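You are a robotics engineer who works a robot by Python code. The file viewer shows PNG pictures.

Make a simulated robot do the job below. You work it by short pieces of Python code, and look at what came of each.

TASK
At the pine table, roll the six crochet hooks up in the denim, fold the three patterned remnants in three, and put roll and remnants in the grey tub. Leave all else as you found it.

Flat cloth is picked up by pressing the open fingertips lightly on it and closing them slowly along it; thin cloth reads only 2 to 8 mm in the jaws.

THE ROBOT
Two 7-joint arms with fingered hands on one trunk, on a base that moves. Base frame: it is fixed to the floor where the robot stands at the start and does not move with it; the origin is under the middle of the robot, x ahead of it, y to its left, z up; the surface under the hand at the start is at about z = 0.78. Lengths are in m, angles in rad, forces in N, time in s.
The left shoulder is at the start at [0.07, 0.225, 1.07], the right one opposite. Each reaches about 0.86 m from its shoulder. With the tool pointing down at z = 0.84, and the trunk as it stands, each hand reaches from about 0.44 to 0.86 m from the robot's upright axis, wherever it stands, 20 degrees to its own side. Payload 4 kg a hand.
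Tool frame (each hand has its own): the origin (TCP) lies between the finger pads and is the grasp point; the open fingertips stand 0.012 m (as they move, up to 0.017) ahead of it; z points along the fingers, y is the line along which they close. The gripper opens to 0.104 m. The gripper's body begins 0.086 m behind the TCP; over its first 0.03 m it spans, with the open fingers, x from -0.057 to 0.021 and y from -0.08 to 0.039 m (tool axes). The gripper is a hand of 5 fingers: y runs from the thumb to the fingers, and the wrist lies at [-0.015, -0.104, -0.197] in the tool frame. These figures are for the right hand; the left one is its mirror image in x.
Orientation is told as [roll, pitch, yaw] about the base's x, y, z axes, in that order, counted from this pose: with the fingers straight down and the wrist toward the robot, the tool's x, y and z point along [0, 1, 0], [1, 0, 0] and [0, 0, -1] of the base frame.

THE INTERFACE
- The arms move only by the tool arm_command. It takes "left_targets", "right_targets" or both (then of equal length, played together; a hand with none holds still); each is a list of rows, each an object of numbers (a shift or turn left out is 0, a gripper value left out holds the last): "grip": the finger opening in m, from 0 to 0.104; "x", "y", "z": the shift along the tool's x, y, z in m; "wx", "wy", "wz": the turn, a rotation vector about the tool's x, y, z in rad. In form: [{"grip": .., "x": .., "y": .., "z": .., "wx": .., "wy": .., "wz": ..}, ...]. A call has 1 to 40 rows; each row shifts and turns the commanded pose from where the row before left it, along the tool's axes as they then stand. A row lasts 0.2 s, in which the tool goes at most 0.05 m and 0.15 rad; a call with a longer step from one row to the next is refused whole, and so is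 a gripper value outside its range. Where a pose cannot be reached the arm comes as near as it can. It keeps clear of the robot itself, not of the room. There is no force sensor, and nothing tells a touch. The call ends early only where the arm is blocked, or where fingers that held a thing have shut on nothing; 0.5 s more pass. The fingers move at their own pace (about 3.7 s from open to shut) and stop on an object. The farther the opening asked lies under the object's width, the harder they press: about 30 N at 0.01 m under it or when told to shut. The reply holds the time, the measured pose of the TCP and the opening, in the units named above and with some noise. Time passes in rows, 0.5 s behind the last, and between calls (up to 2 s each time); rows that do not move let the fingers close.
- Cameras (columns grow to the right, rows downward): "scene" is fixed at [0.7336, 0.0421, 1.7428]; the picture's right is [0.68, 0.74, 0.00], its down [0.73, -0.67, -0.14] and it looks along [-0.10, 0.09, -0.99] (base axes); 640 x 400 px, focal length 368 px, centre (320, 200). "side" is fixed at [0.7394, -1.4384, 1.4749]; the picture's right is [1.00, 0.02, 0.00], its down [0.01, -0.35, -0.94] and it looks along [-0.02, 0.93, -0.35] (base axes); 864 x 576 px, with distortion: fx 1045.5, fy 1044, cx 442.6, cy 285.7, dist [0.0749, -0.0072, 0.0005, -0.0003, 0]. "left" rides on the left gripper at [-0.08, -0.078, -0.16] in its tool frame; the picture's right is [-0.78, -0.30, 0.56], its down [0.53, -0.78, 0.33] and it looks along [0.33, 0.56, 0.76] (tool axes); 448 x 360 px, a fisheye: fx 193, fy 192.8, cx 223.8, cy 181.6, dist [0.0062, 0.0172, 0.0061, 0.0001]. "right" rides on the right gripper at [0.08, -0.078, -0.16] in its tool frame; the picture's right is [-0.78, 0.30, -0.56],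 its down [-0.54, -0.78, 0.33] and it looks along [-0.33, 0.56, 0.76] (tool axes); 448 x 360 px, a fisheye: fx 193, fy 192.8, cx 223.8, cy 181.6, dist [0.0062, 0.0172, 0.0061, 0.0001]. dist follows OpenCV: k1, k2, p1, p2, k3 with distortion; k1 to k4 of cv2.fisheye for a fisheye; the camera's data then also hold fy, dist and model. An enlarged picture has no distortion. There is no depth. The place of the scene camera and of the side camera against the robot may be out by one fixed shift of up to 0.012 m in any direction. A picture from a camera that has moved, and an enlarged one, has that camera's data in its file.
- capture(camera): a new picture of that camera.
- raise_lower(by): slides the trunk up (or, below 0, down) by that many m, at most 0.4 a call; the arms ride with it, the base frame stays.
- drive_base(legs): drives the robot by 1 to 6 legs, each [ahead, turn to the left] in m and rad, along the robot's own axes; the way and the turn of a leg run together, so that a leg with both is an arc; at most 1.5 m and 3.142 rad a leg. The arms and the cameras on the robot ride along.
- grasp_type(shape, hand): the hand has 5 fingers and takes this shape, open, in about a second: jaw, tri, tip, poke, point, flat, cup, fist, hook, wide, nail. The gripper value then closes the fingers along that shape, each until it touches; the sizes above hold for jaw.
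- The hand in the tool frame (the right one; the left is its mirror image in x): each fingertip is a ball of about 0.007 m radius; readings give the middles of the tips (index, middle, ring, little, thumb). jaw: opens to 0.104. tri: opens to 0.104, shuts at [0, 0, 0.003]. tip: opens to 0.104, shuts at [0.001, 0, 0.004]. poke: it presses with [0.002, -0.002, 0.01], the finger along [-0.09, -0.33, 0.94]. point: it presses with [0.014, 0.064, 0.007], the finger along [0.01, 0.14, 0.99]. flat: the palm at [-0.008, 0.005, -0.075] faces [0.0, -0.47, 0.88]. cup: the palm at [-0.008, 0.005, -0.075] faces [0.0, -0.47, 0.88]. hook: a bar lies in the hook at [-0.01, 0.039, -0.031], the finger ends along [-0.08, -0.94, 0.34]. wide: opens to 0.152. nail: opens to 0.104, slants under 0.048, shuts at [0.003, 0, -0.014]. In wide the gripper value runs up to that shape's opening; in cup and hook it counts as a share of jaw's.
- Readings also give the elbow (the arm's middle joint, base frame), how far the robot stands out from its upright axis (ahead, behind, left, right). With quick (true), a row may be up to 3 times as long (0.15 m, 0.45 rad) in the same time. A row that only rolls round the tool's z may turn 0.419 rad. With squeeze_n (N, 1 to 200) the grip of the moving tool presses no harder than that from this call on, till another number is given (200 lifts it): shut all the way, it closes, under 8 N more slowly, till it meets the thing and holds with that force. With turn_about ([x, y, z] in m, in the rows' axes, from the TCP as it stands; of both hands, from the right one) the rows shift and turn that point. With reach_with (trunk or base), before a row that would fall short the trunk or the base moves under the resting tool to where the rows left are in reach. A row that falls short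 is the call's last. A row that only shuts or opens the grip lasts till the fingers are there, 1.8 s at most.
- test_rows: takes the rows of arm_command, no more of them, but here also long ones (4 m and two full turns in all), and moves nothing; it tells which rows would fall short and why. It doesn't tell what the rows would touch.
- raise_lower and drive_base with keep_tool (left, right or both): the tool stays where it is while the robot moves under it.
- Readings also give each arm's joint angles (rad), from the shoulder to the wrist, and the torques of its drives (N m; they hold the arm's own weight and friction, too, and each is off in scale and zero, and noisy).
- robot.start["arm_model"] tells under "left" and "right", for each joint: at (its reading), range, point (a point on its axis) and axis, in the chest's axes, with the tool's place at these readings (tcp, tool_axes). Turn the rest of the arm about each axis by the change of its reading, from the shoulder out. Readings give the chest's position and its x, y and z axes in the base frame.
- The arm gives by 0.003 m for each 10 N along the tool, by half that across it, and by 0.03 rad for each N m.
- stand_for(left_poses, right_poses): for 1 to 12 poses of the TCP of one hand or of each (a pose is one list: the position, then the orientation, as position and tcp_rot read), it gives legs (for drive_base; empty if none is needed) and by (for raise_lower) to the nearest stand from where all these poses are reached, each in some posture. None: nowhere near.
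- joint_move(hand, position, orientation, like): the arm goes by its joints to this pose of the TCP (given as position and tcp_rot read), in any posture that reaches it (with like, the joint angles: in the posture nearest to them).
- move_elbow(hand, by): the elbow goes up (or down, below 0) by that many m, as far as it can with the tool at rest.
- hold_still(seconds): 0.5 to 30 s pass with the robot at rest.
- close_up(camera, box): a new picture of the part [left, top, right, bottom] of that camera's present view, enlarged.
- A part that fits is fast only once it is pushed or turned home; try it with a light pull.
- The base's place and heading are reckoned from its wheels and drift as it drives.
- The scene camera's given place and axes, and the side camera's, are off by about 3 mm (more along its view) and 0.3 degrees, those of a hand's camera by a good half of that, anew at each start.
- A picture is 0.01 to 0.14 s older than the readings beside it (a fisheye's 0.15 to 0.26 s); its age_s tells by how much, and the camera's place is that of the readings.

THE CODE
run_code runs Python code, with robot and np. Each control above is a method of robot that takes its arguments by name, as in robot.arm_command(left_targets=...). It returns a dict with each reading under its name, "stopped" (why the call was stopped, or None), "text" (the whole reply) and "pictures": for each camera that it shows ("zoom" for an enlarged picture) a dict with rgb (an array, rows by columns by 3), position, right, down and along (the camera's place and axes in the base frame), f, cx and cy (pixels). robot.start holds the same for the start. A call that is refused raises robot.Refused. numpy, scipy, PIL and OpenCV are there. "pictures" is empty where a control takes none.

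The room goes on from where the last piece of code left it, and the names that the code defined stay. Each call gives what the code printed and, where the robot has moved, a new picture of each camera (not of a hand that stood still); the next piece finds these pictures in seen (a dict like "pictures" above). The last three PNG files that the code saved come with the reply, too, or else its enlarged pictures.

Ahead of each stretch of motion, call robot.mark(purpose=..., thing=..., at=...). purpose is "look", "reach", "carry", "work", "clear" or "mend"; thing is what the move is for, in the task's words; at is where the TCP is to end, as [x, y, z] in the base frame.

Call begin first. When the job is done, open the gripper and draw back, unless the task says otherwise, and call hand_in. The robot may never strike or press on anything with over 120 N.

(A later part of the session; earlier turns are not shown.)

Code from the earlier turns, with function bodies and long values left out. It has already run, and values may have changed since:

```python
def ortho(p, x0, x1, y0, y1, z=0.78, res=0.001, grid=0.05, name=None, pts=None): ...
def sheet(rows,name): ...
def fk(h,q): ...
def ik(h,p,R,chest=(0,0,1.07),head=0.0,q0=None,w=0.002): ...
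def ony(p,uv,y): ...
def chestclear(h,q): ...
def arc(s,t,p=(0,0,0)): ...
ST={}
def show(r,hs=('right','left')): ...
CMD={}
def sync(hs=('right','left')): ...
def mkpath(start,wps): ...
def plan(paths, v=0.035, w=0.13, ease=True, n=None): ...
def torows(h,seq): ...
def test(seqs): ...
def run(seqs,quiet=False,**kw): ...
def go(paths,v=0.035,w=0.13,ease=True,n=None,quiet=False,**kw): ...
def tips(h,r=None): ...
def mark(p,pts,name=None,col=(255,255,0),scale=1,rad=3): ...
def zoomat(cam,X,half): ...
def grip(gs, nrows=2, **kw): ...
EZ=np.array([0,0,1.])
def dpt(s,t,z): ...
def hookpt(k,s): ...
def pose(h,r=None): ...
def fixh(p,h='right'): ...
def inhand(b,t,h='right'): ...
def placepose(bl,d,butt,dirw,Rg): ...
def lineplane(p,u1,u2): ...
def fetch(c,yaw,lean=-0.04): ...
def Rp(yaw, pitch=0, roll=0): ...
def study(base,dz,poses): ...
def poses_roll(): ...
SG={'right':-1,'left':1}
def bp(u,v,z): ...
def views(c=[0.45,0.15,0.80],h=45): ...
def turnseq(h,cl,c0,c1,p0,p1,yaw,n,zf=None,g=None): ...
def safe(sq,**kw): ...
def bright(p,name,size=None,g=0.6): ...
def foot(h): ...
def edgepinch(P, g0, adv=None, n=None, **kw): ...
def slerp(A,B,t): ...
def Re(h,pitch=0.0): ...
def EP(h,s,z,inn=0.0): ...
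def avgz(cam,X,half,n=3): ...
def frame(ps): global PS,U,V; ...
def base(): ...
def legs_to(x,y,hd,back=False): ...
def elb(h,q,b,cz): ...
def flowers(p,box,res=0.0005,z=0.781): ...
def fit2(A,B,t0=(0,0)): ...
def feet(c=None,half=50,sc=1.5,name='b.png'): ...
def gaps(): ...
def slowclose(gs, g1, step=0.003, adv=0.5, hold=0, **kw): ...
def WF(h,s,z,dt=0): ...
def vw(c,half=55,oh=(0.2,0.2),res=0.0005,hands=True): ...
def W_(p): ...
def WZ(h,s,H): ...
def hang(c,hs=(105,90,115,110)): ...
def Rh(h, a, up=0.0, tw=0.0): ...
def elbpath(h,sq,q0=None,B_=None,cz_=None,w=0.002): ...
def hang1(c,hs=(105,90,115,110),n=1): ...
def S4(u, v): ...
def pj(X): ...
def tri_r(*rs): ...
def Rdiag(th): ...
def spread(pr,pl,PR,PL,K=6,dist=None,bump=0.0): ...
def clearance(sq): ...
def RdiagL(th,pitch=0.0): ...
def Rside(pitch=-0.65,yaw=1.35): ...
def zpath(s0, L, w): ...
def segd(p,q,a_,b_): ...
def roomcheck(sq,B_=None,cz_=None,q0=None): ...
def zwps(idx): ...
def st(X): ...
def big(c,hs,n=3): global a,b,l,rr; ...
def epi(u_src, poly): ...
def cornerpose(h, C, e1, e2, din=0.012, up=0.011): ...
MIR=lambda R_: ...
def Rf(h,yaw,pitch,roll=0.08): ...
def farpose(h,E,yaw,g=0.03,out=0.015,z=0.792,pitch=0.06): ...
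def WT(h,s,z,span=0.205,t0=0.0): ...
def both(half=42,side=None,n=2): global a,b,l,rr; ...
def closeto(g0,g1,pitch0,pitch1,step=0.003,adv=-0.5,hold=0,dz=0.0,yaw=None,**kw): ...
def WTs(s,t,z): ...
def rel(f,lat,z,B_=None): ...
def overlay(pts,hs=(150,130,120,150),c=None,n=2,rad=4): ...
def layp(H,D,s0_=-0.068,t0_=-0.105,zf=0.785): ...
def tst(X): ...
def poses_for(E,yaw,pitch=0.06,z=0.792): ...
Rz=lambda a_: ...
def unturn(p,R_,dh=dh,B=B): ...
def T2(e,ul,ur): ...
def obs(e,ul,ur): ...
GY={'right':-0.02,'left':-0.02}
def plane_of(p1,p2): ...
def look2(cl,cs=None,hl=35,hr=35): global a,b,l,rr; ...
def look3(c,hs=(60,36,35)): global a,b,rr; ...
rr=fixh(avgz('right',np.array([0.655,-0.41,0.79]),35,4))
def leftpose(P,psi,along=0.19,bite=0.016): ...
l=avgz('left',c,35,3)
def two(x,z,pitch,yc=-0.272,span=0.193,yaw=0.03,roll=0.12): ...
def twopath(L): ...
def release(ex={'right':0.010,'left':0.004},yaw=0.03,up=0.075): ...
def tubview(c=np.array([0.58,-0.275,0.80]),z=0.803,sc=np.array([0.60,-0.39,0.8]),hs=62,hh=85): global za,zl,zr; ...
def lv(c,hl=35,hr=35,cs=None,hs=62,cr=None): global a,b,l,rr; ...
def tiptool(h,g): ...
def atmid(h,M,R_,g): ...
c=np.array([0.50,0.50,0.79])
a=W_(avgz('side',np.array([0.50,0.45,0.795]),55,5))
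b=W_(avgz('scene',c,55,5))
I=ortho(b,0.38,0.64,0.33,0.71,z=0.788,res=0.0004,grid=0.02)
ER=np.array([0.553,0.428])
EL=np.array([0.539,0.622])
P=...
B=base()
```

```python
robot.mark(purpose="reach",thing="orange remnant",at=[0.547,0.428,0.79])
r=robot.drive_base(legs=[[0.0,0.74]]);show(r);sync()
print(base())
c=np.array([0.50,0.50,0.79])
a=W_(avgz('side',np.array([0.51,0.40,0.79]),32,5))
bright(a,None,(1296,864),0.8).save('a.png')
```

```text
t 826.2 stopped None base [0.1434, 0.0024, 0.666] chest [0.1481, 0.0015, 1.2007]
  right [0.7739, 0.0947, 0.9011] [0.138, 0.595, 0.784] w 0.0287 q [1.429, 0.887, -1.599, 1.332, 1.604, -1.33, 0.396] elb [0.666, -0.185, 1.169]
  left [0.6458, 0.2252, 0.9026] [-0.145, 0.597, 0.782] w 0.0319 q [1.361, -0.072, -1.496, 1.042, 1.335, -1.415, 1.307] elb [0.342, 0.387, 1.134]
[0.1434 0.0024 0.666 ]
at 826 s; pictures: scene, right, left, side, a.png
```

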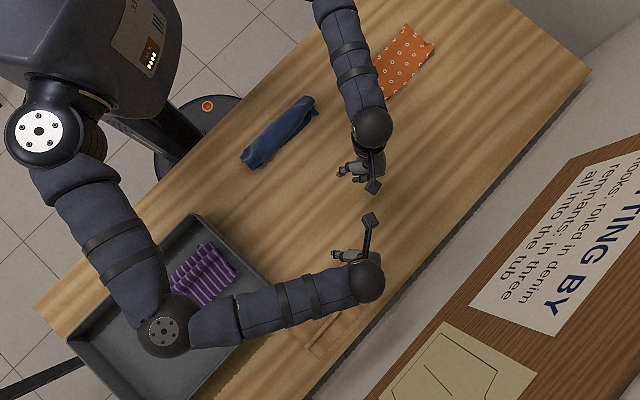

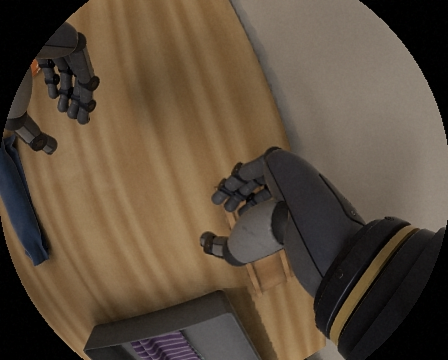

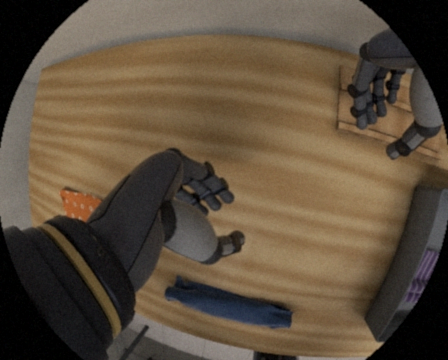

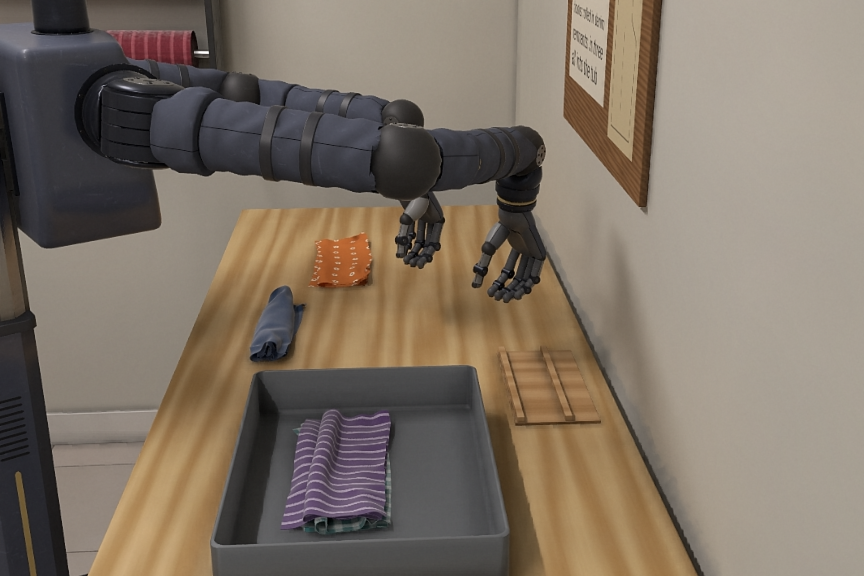

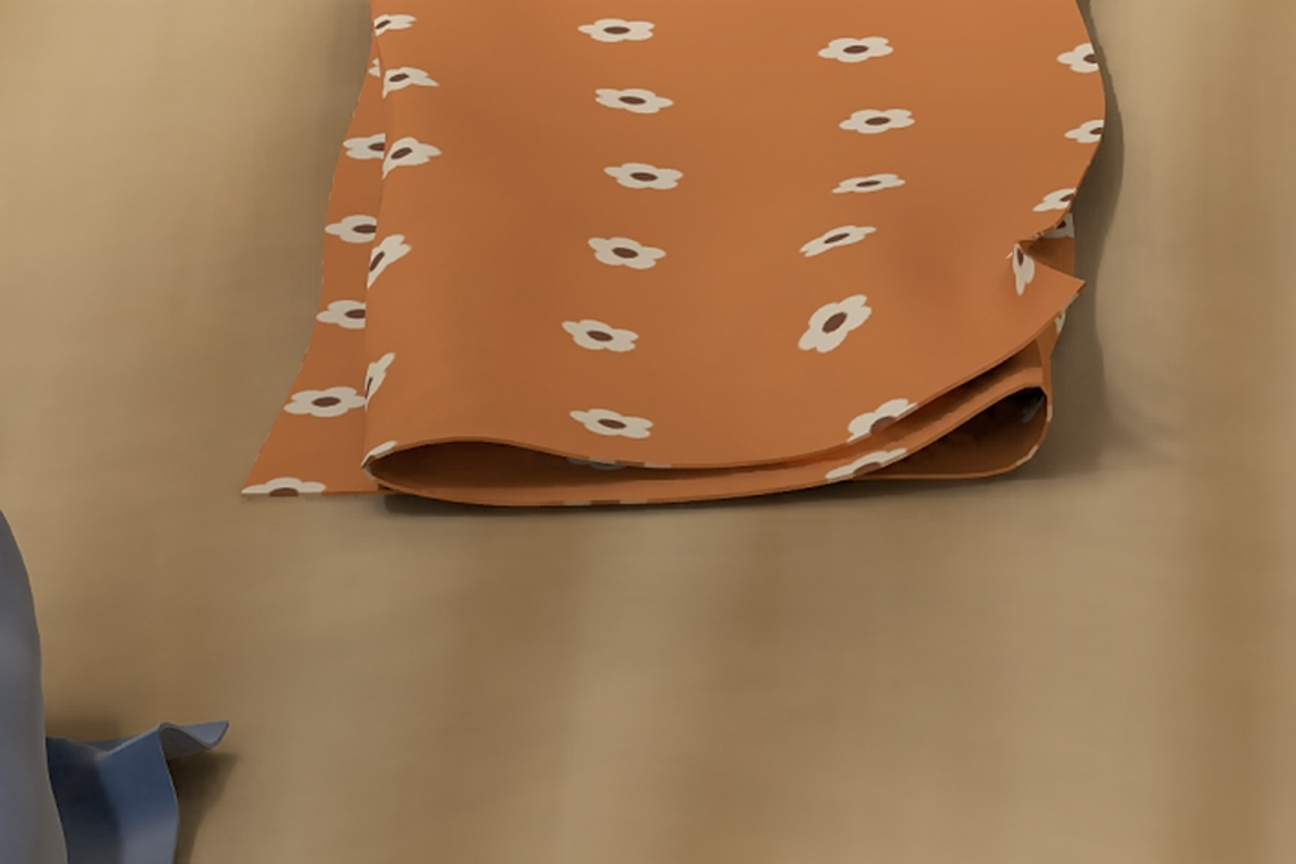

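```python
GY={'right':0.04,'left':0.14}
P={'right':farpose('right',ER,GY['right'],g=0.036,out=0.016,z=0.7895,pitch=-0.01),'left':farpose('left',EL,GY['left'],g=0.036,out=0.016,z=0.7895,pitch=-0.01)}
mid={'right':(np.array([0.68,0.28,0.89]),Rf('right',0.40,0.3,0.11)),'left':(np.array([0.605,0.465,0.89]),Rf('left',0.45,0.3,0.11))}
paths={h:[(mid[h][0],mid[h][1],0.036),(P[h][0]+EZ*0.05,P[h][1],0.036)] for h in SG}
sq=plan(paths,v=0.04)
print(len(sq['right']),clearance(sq));roomcheck(sq)
print(test(sq))
```

```text
13 [0.071 0.073 0.075 0.076 0.076 0.076 0.075 0.072 0.068 0.064 0.06  0.055 0.052]
right rim dist forearm/hand/cam [0.298 0.256 0.33 ] min z elbow/wrist/cam [1.116 1.034 1.005] ikerr 0.0 q end [ 1.32 -0.13 -1.78  1.15  0.78 -1.53  2.08] elb [0.54 0.11 1.12]
left rim dist forearm/hand/cam [0.472 0.413 0.394] min z elbow/wrist/cam [1.095 1.034 1.005] ikerr 0.0 q end [ 1.15  0.67 -1.33  1.05  1.54 -0.76 -0.26] elb [0.14 0.53 1.1 ]
every row is in reach
left fingertips at the last pose, as now bent (base frame): [[0.553, 0.617, 0.836], [0.551, 0.634, 0.834], [0.548, 0.651, 0.836], [0.548, 0.666, 0.848], [0.507, 0.617, 0.836]]
right fingertips at the last pose, as now bent (base frame): [[0.566, 0.435, 0.835], [0.566, 0.418, 0.834], [0.567, 0.401, 0.837], [0.57, 0.385, 0.848], [0.521, 0.427, 0.836]]
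at 826 s; pictures: scene, side
```

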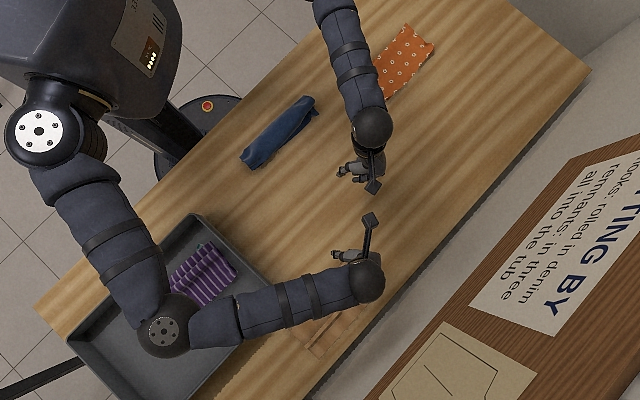

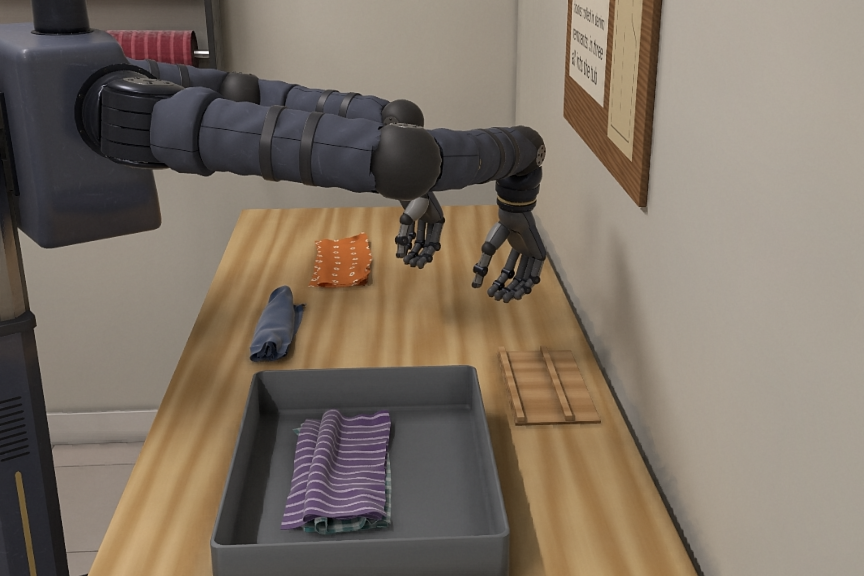

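```python
GY={'right':0.08,'left':0.09}
P={'right':farpose('right',ER,GY['right'],g=0.036,out=0.016,z=0.7895,pitch=-0.01),'left':farpose('left',EL,GY['left'],g=0.036,out=0.016,z=0.7895,pitch=-0.01)}
paths={h:[(mid[h][0],mid[h][1],0.036),(P[h][0]+EZ*0.045,P[h][1],0.036)] for h in SG}
sq=plan(paths,v=0.04);print(clearance(sq).min())
robot.mark(purpose="reach",thing="orange remnant",at=P['right'][0].tolist())
safe(sq)
c=np.array([0.52,0.525,0.79])
zl=avgz('left',np.array([0.53,0.59,0.79]),70,3);zr=fixh(avgz('right',np.array([0.54,0.46,0.79]),70,3))
I1=ortho(zl,0.42,0.60,0.37,0.69,z=0.79,res=0.0004,grid=0.02);I2=ortho(zr,0.42,0.60,0.37,0.69,z=0.79,res=0.0004,grid=0.02)
sheet([[bright(dict(rgb=np.array(I1)),None,I1.size,0.8),bright(dict(rgb=np.array(I2)),None,I2.size,0.8)],[bright(zl,None,(800,800),0.7),bright(zr,None,(800,800),0.7)]],'a.png')
```

```text
0.06
t 829.2 stopped None chest z 1.2007
  right [0.5432, 0.4281, 0.835] [0.08, -0.012, 0.077] err [-0.8  0.8  0.5] [ 0.    -0.002 -0.003] w 0.0339 elb [0.548, 0.107, 1.1] q [ 1.26 -0.12 -1.72  1.16  0.69 -1.55  2.03]
  left [0.5303, 0.6219, 0.8342] [-0.079, -0.01, 0.087] err [ 0.3  0.7 -0.3] [ 0.001  0.    -0.003] w 0.036 elb [0.141, 0.525, 1.092] q [ 1.14  0.67 -1.31  1.02  1.6  -0.78 -0.38]
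at 829 s; pictures: scene, right, left, side, a.png
```

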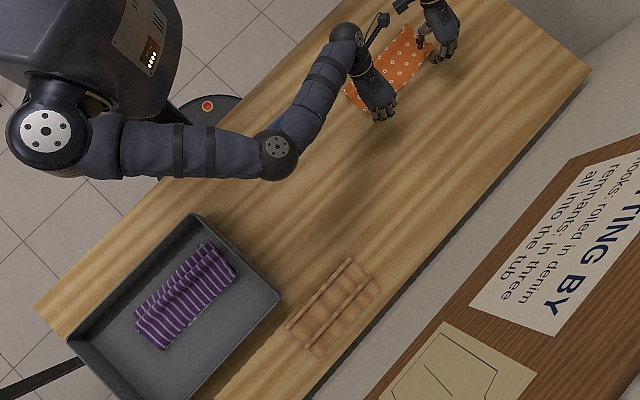

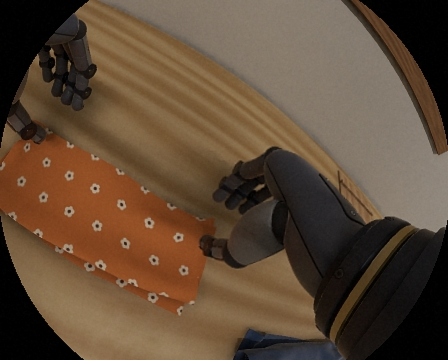

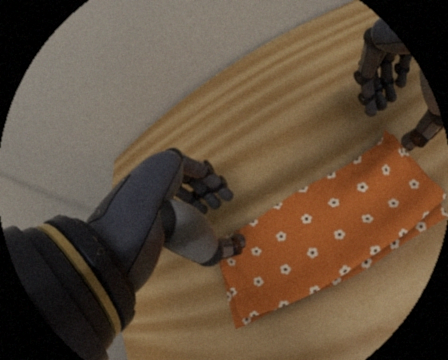

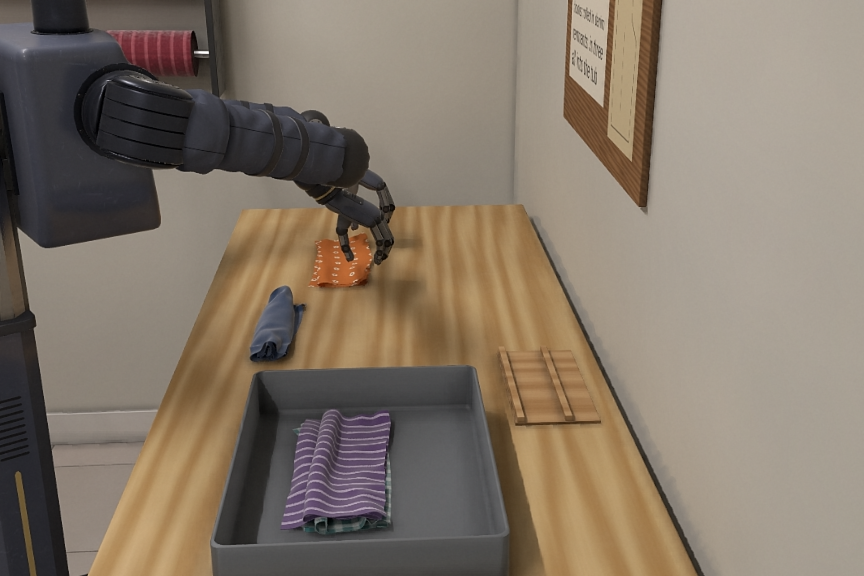

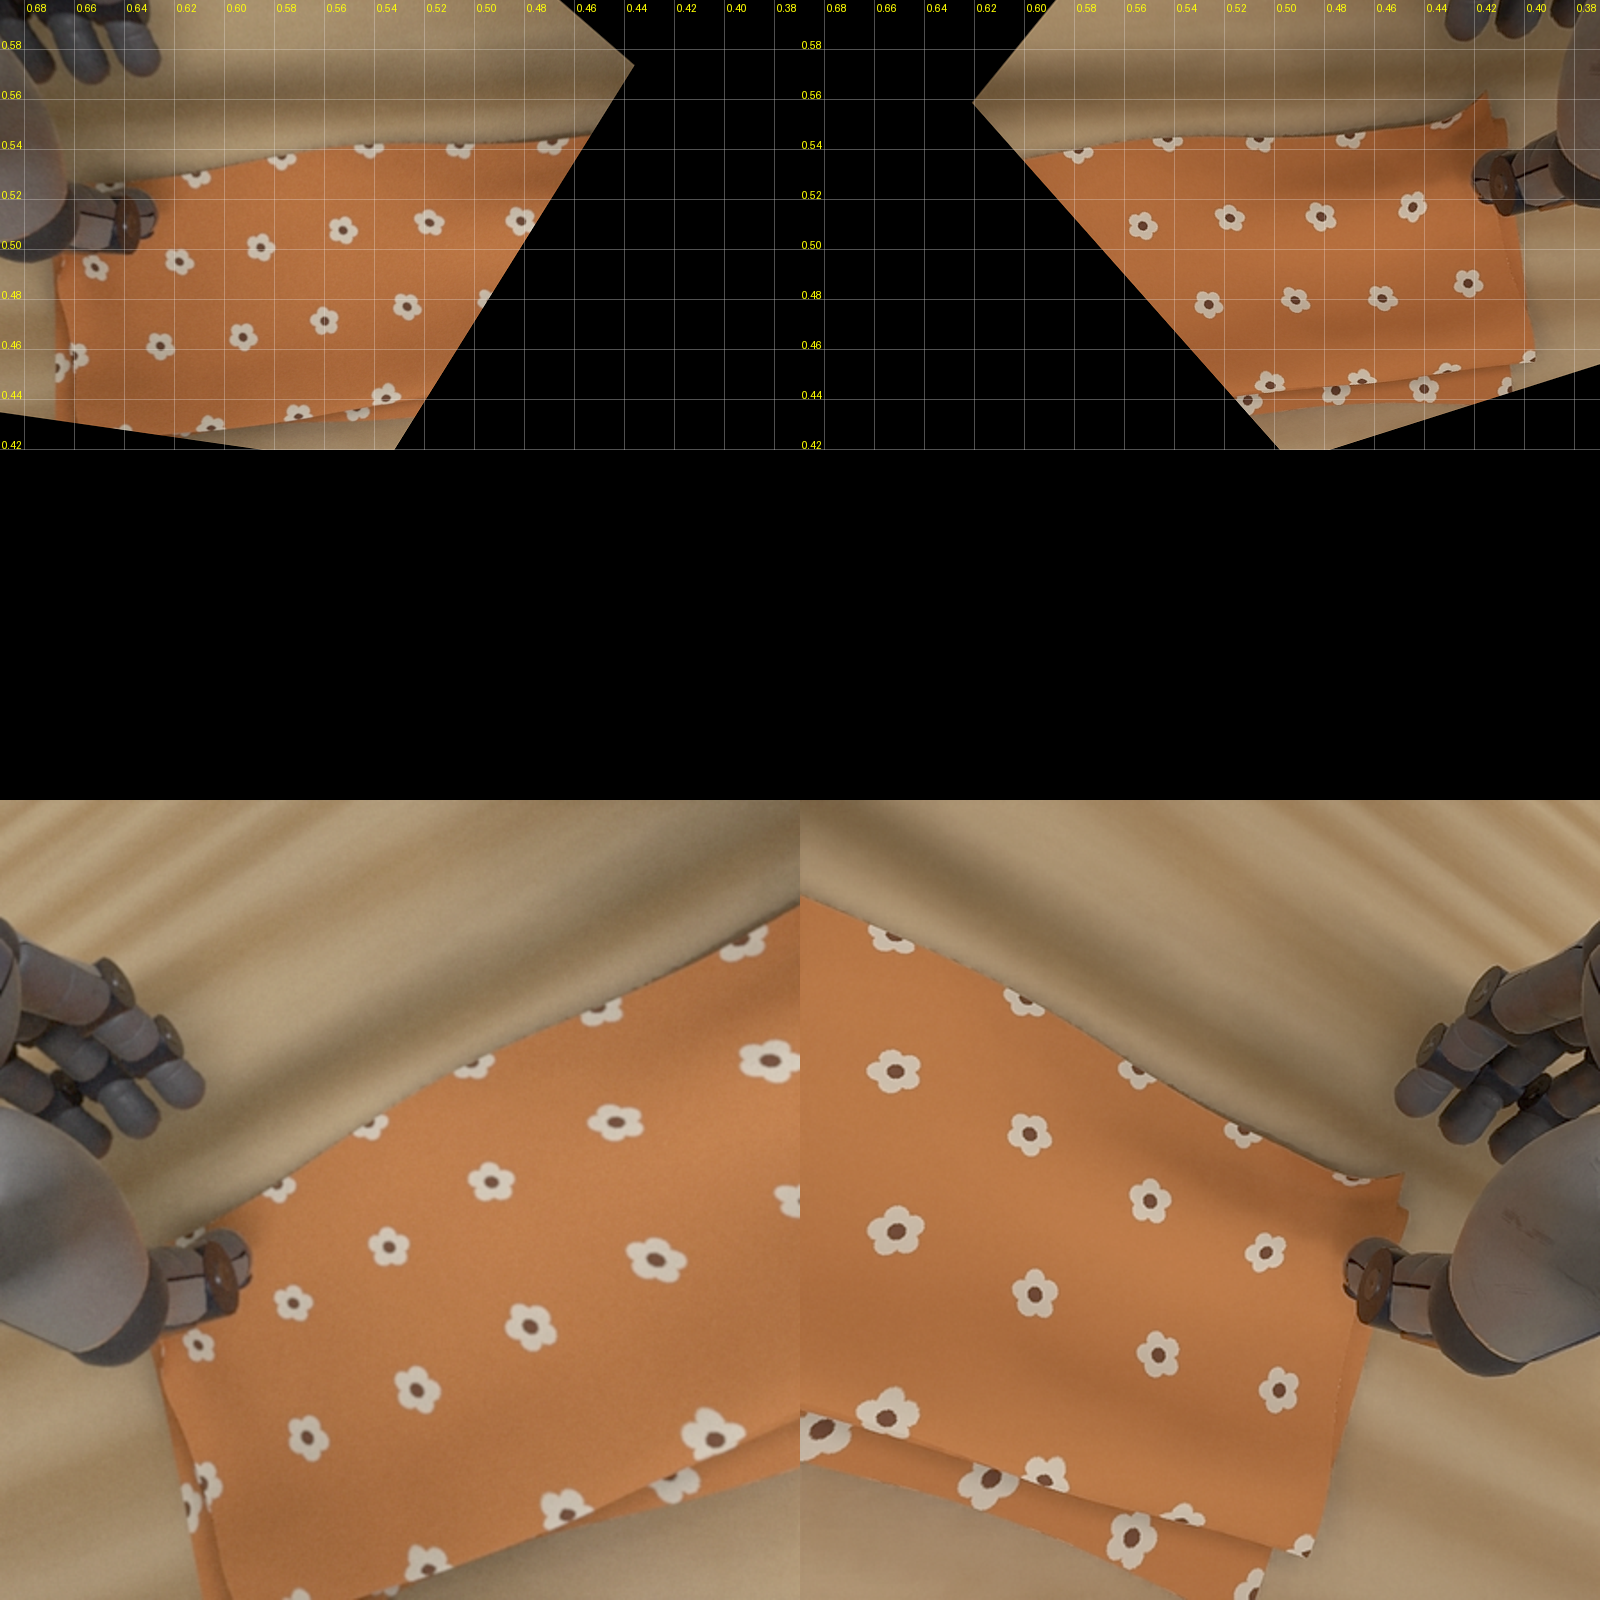

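```python
ER=np.array([0.547,0.438]);EL=np.array([0.528,0.632])
P={'right':farpose('right',ER,GY['right'],g=0.036,out=0.015,z=0.7895,pitch=-0.01),'left':farpose('left',EL,GY['left'],g=0.036,out=0.015,z=0.7895,pitch=-0.01)}
robot.mark(purpose="reach",thing="orange remnant",at=P['right'][0].tolist())
safe(plan({h:[(P[h][0]+EZ*0.018,P[h][1],None),(P[h][0],P[h][1],None)] for h in SG},v=[0.02,0.008]))
closeto(0.036,0.018,-0.01,-0.01)
tips()
a=W_(avgz('side',np.array([0.53,0.42,0.80]),32,3));l=avgz('left',CMD['left'][0],35,3);rr=fixh(avgz('right',CMD['right'][0],35,3));b=W_(avgz('scene',np.array([0.54,0.62,0.79]),25,3))
sheet([[bright(a,None,(864,576),0.8),bright(b,None,(864,540),0.7)],[bright(l,None,(672,672),0.6),bright(rr,None,(672,672),0.6)]],'a.png')
```

```text
t 830.6 stopped None chest z 1.2012
  right [0.536, 0.4377, 0.7936] [0.086, -0.009, 0.078] err [-1.   0.5  4.1] [ 0.006  0.001 -0.002] w 0.0342 elb [0.519, 0.109, 1.06] q [ 1.12 -0.18 -1.64  1.01  0.53 -1.5   1.96]
  left [0.5185, 0.6313, 0.7932] [-0.079, -0.01, 0.089] err [0.5 0.2 3.7] [ 0.001  0.    -0.001] w 0.0365 elb [0.146, 0.515, 1.073] q [ 1.07  0.63 -1.28  0.9   1.66 -0.74 -0.52]
t 832.2 stopped None chest z 1.201
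  right [0.528, 0.4368, 0.7914] [0.084, -0.012, 0.078] err [-0.1  0.3  1.9] [ 0.004 -0.002 -0.002] w 0.013 elb [0.516, 0.11, 1.058] q [ 1.11 -0.19 -1.64  1.03  0.52 -1.52  1.98]
  left [0.5098, 0.6303, 0.7913] [-0.079, -0.012, 0.087] err [0.7 0.  1.8] [ 0.001 -0.002 -0.003] w 0.0142 elb [0.134, 0.518, 1.072] q [ 1.05  0.67 -1.28  0.95  1.65 -0.72 -0.5 ]
Traceback (most recent call last):
  File "code319", line 6, in <module>
    tips()
    ~~~~^^
TypeError: tips() missing 1 required positional argument: 'h'
at 832 s; pictures: scene, right, left, side
```

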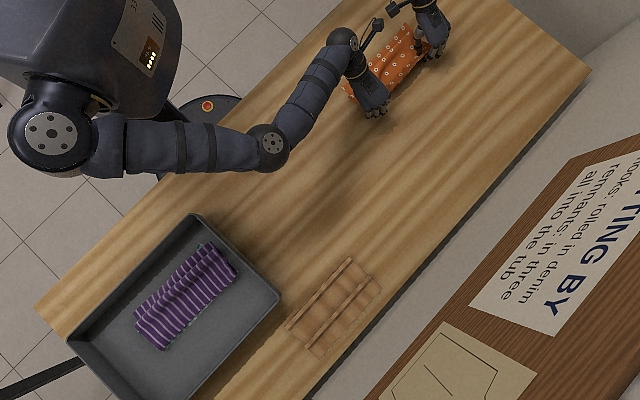

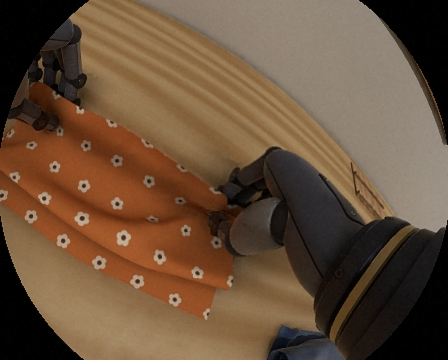

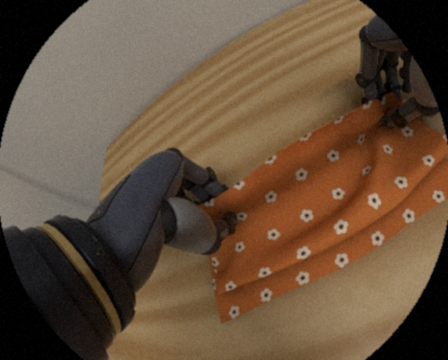

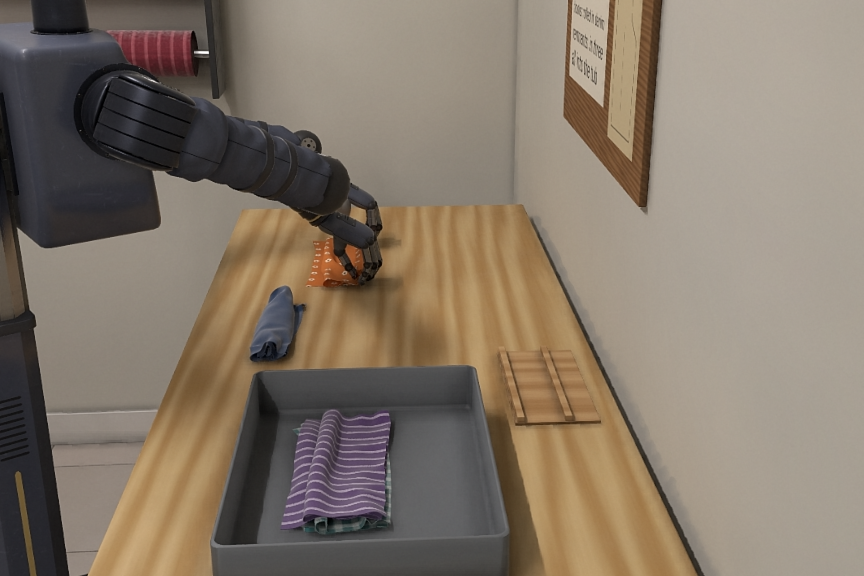

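```python
def ov(cs=np.array([0.53,0.42,0.80]),hs=36):
    global a,b,l,rr
    a=W_(avgz('side',cs,hs,3));l=avgz('left',CMD['left'][0],35,3);rr=fixh(avgz('right',CMD['right'][0],35,3));b=W_(avgz('scene',CMD['left'][0]+[0.0,-0.01,0],25,3))
    sheet([[bright(a,None,(864,576),0.8),bright(b,None,(864,540),0.7)],[bright(l,None,(672,672),0.6),bright(rr,None,(672,672),0.6)]],'a.png')
ov()
for h in SG: print(h,ST['r'][h+'_fingertips'])
```

```text
right [[0.0059, 0.0125, 0.0034], [-0.0111, 0.0122, 0.0035], [-0.0278, 0.0098, 0.0], [-0.0428, 0.0131, -0.0125], [0.0004, -0.0014, -0.001]]
left [[-0.0056, 0.0118, 0.0025], [0.0108, 0.0127, 0.0033], [0.0281, 0.0106, 0.0009], [0.043, 0.0133, -0.0122], [-0.0023, -0.003, -0.001]]
at 833 s; pictures: a.png
```

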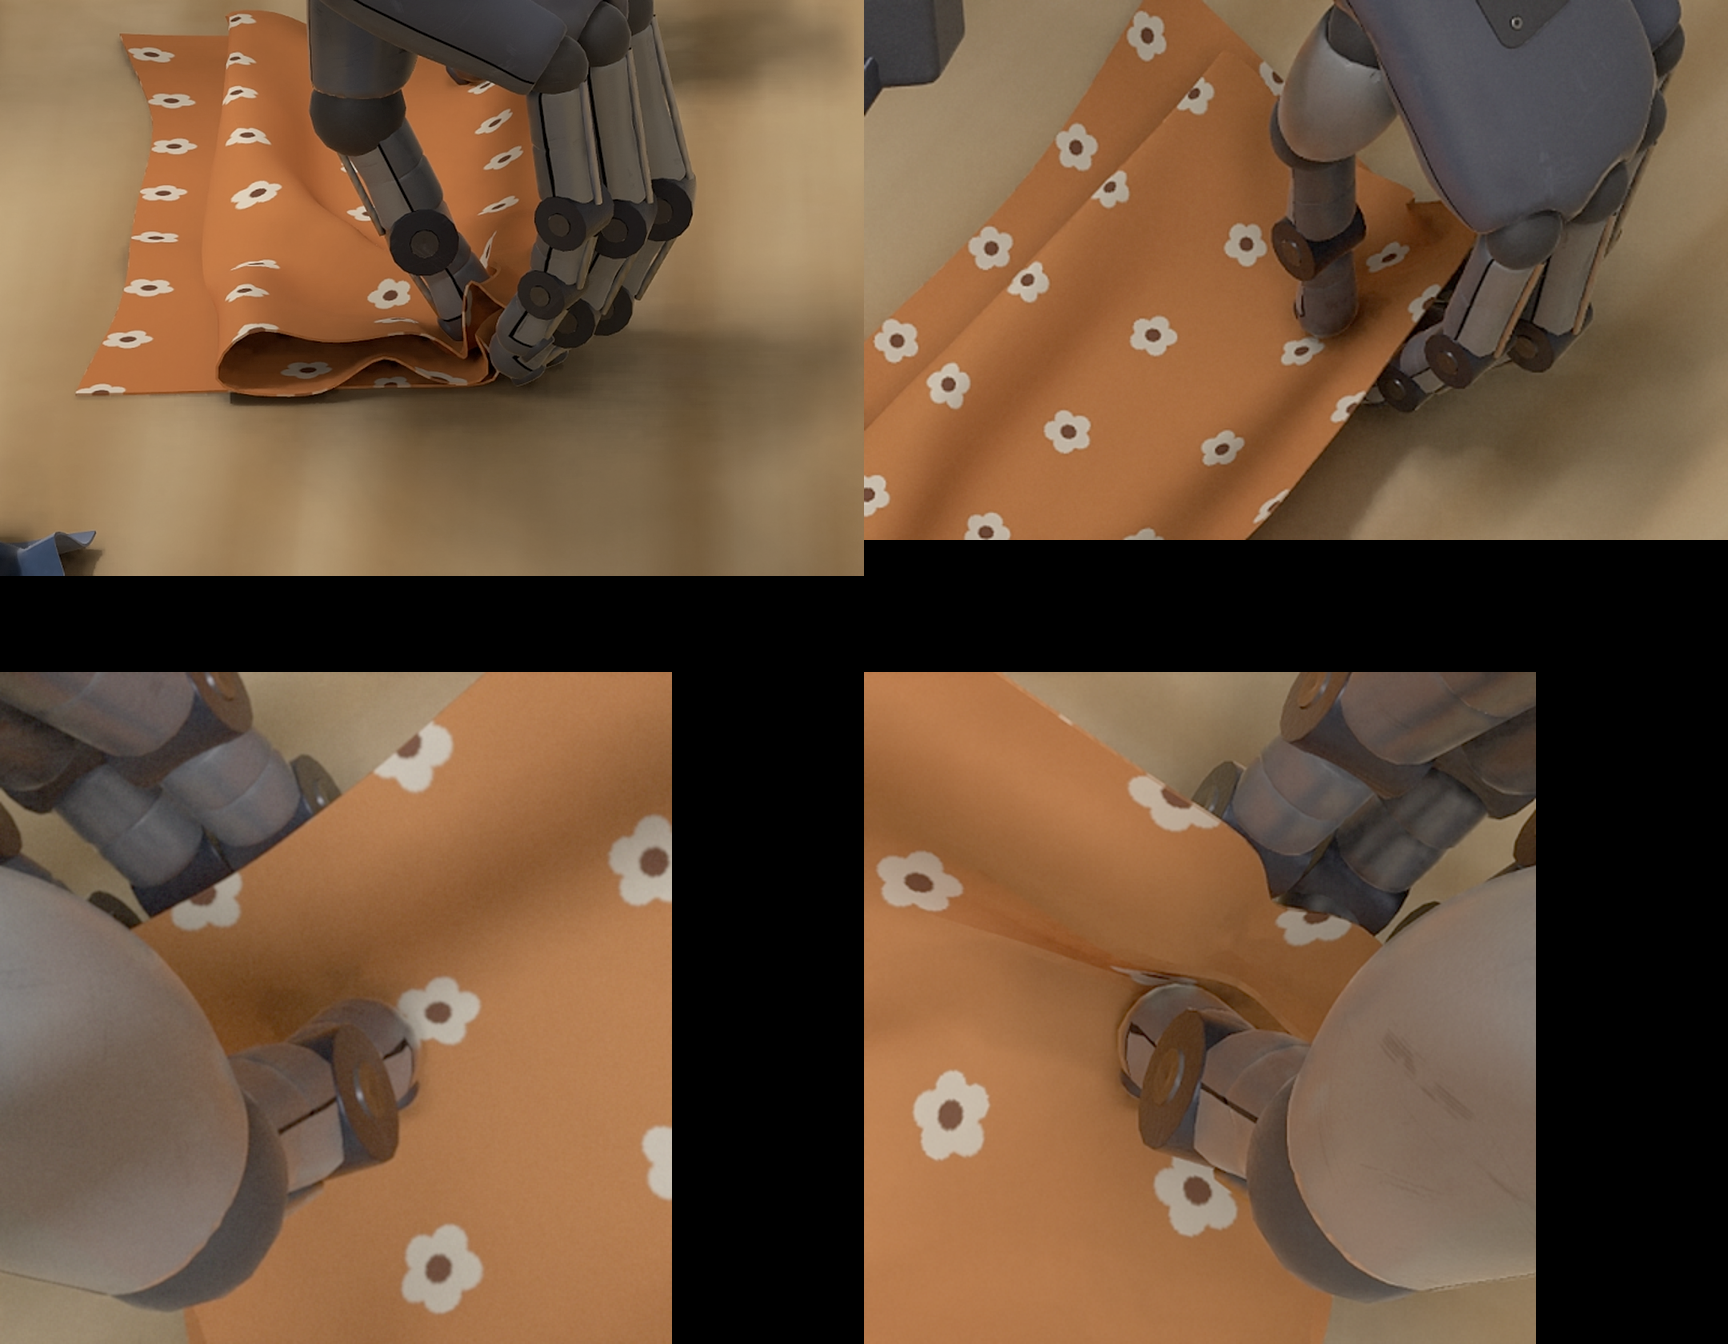

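```python
robot.mark(purpose="reach",thing="orange remnant",at=CMD['right'][0].tolist())
grip({'right':0.0,'left':0.0},2,squeeze_n=25)
ov()
```

```text
t 834.4 right w 0.0061 err [-1.   0.7  2.2] stopped None tips [[0.0032, 0.0112, 0.0044], [-0.0115, 0.0082, 0.0035], [-0.0279, 0.005, -0.0004], [-0.0417, 0.0074, -0.0124], [-0.0001, -0.0033, 0.0003]]
t 834.4 left w 0.0058 err [ 0.  -0.1  2.4] stopped None tips [[-0.0066, 0.0105, 0.0039], [0.0106, 0.0077, 0.0032], [0.0282, 0.006, 0.0011], [0.0426, 0.009, -0.0119], [-0.0009, -0.004, 0.0]]
at 834 s; pictures: scene, right, left, side, a.png
```

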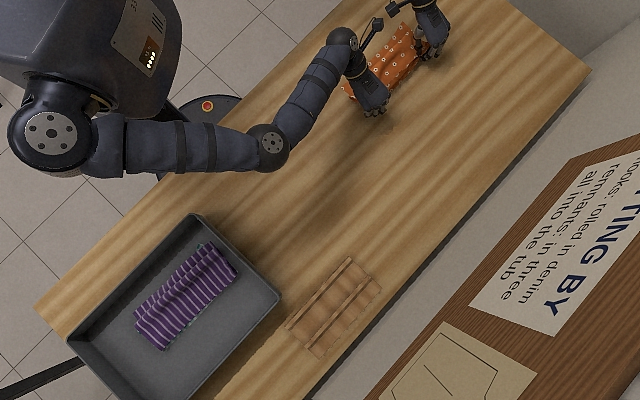

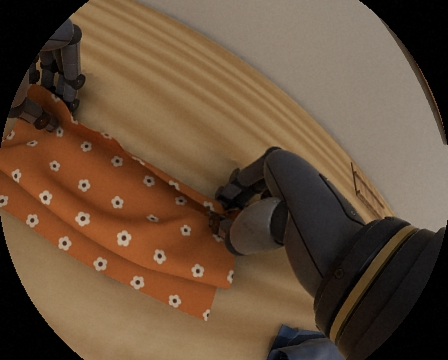

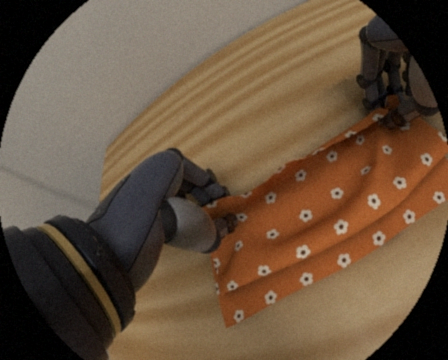

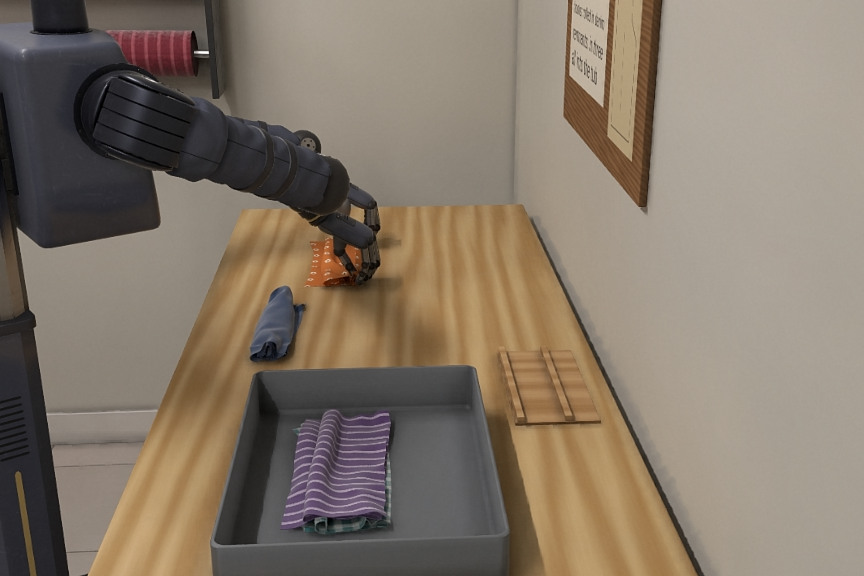

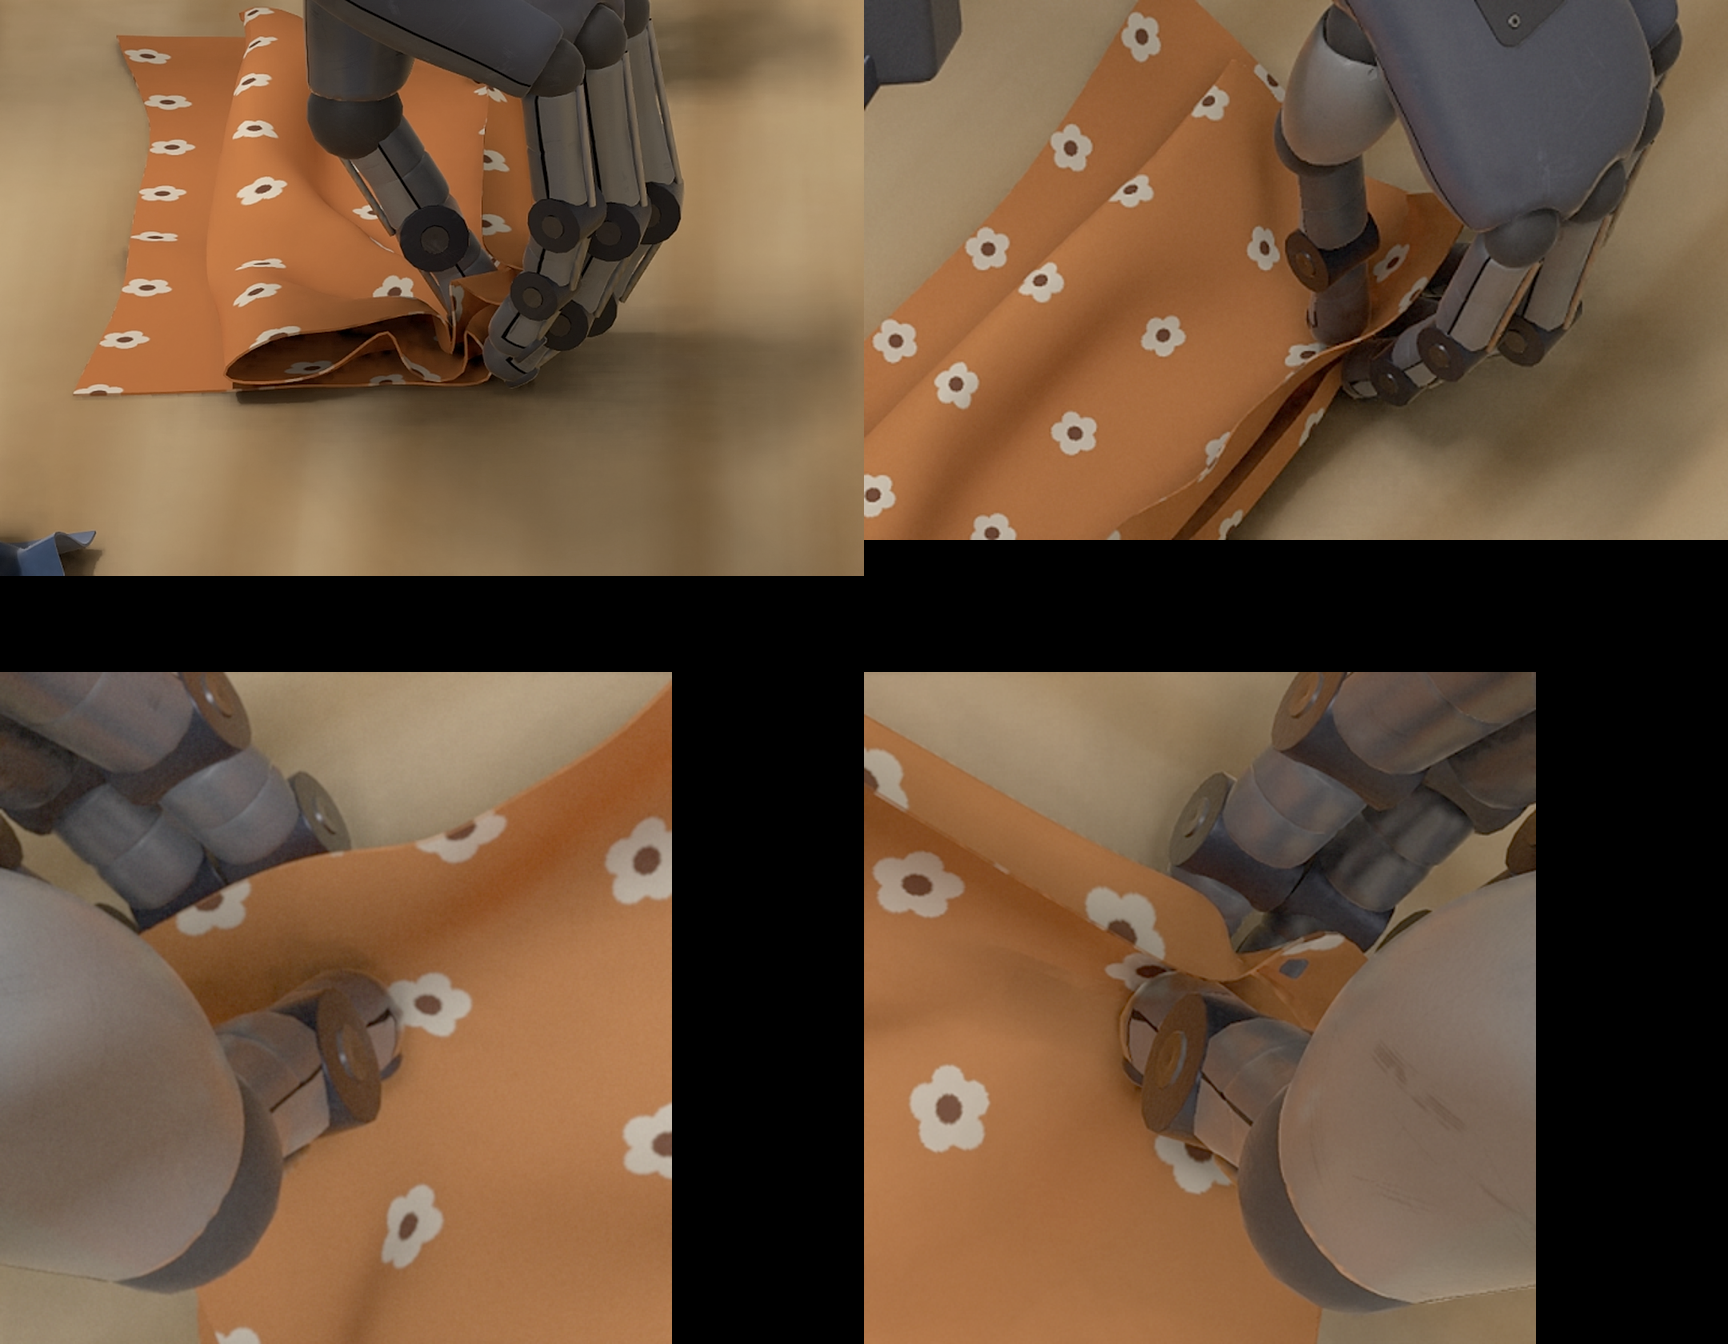

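```python
robot.mark(purpose="carry",thing="orange remnant",at=(CMD['right'][0]+[-0.004,0,0.038]).tolist())
safe(plan({h:[(CMD[h][0]+[-0.004,-SG[h]*0.001,0.038],Rf(h,GY[h],0.05,0.09),None)] for h in SG},v=0.008))
ov()
```

```text
t 836.6 stopped None chest z 1.2009
  right [0.5239, 0.438, 0.827] [0.089, 0.051, 0.079] err [-0.2  0.5 -0.5] [-0.001  0.001 -0.001] w 0.0049 elb [0.531, 0.106, 1.071] q [ 1.16 -0.15 -1.56  1.12  0.58 -1.58  1.94]
  left [0.5054, 0.6286, 0.8271] [-0.092, 0.049, 0.087] err [ 0.3 -0.7 -0.4] [-0.002 -0.001 -0.003] w 0.0055 elb [0.132, 0.527, 1.092] q [ 1.13  0.7  -1.3   1.02  1.6  -0.84 -0.39]
at 837 s; pictures: scene, right, left, side, a.png
```

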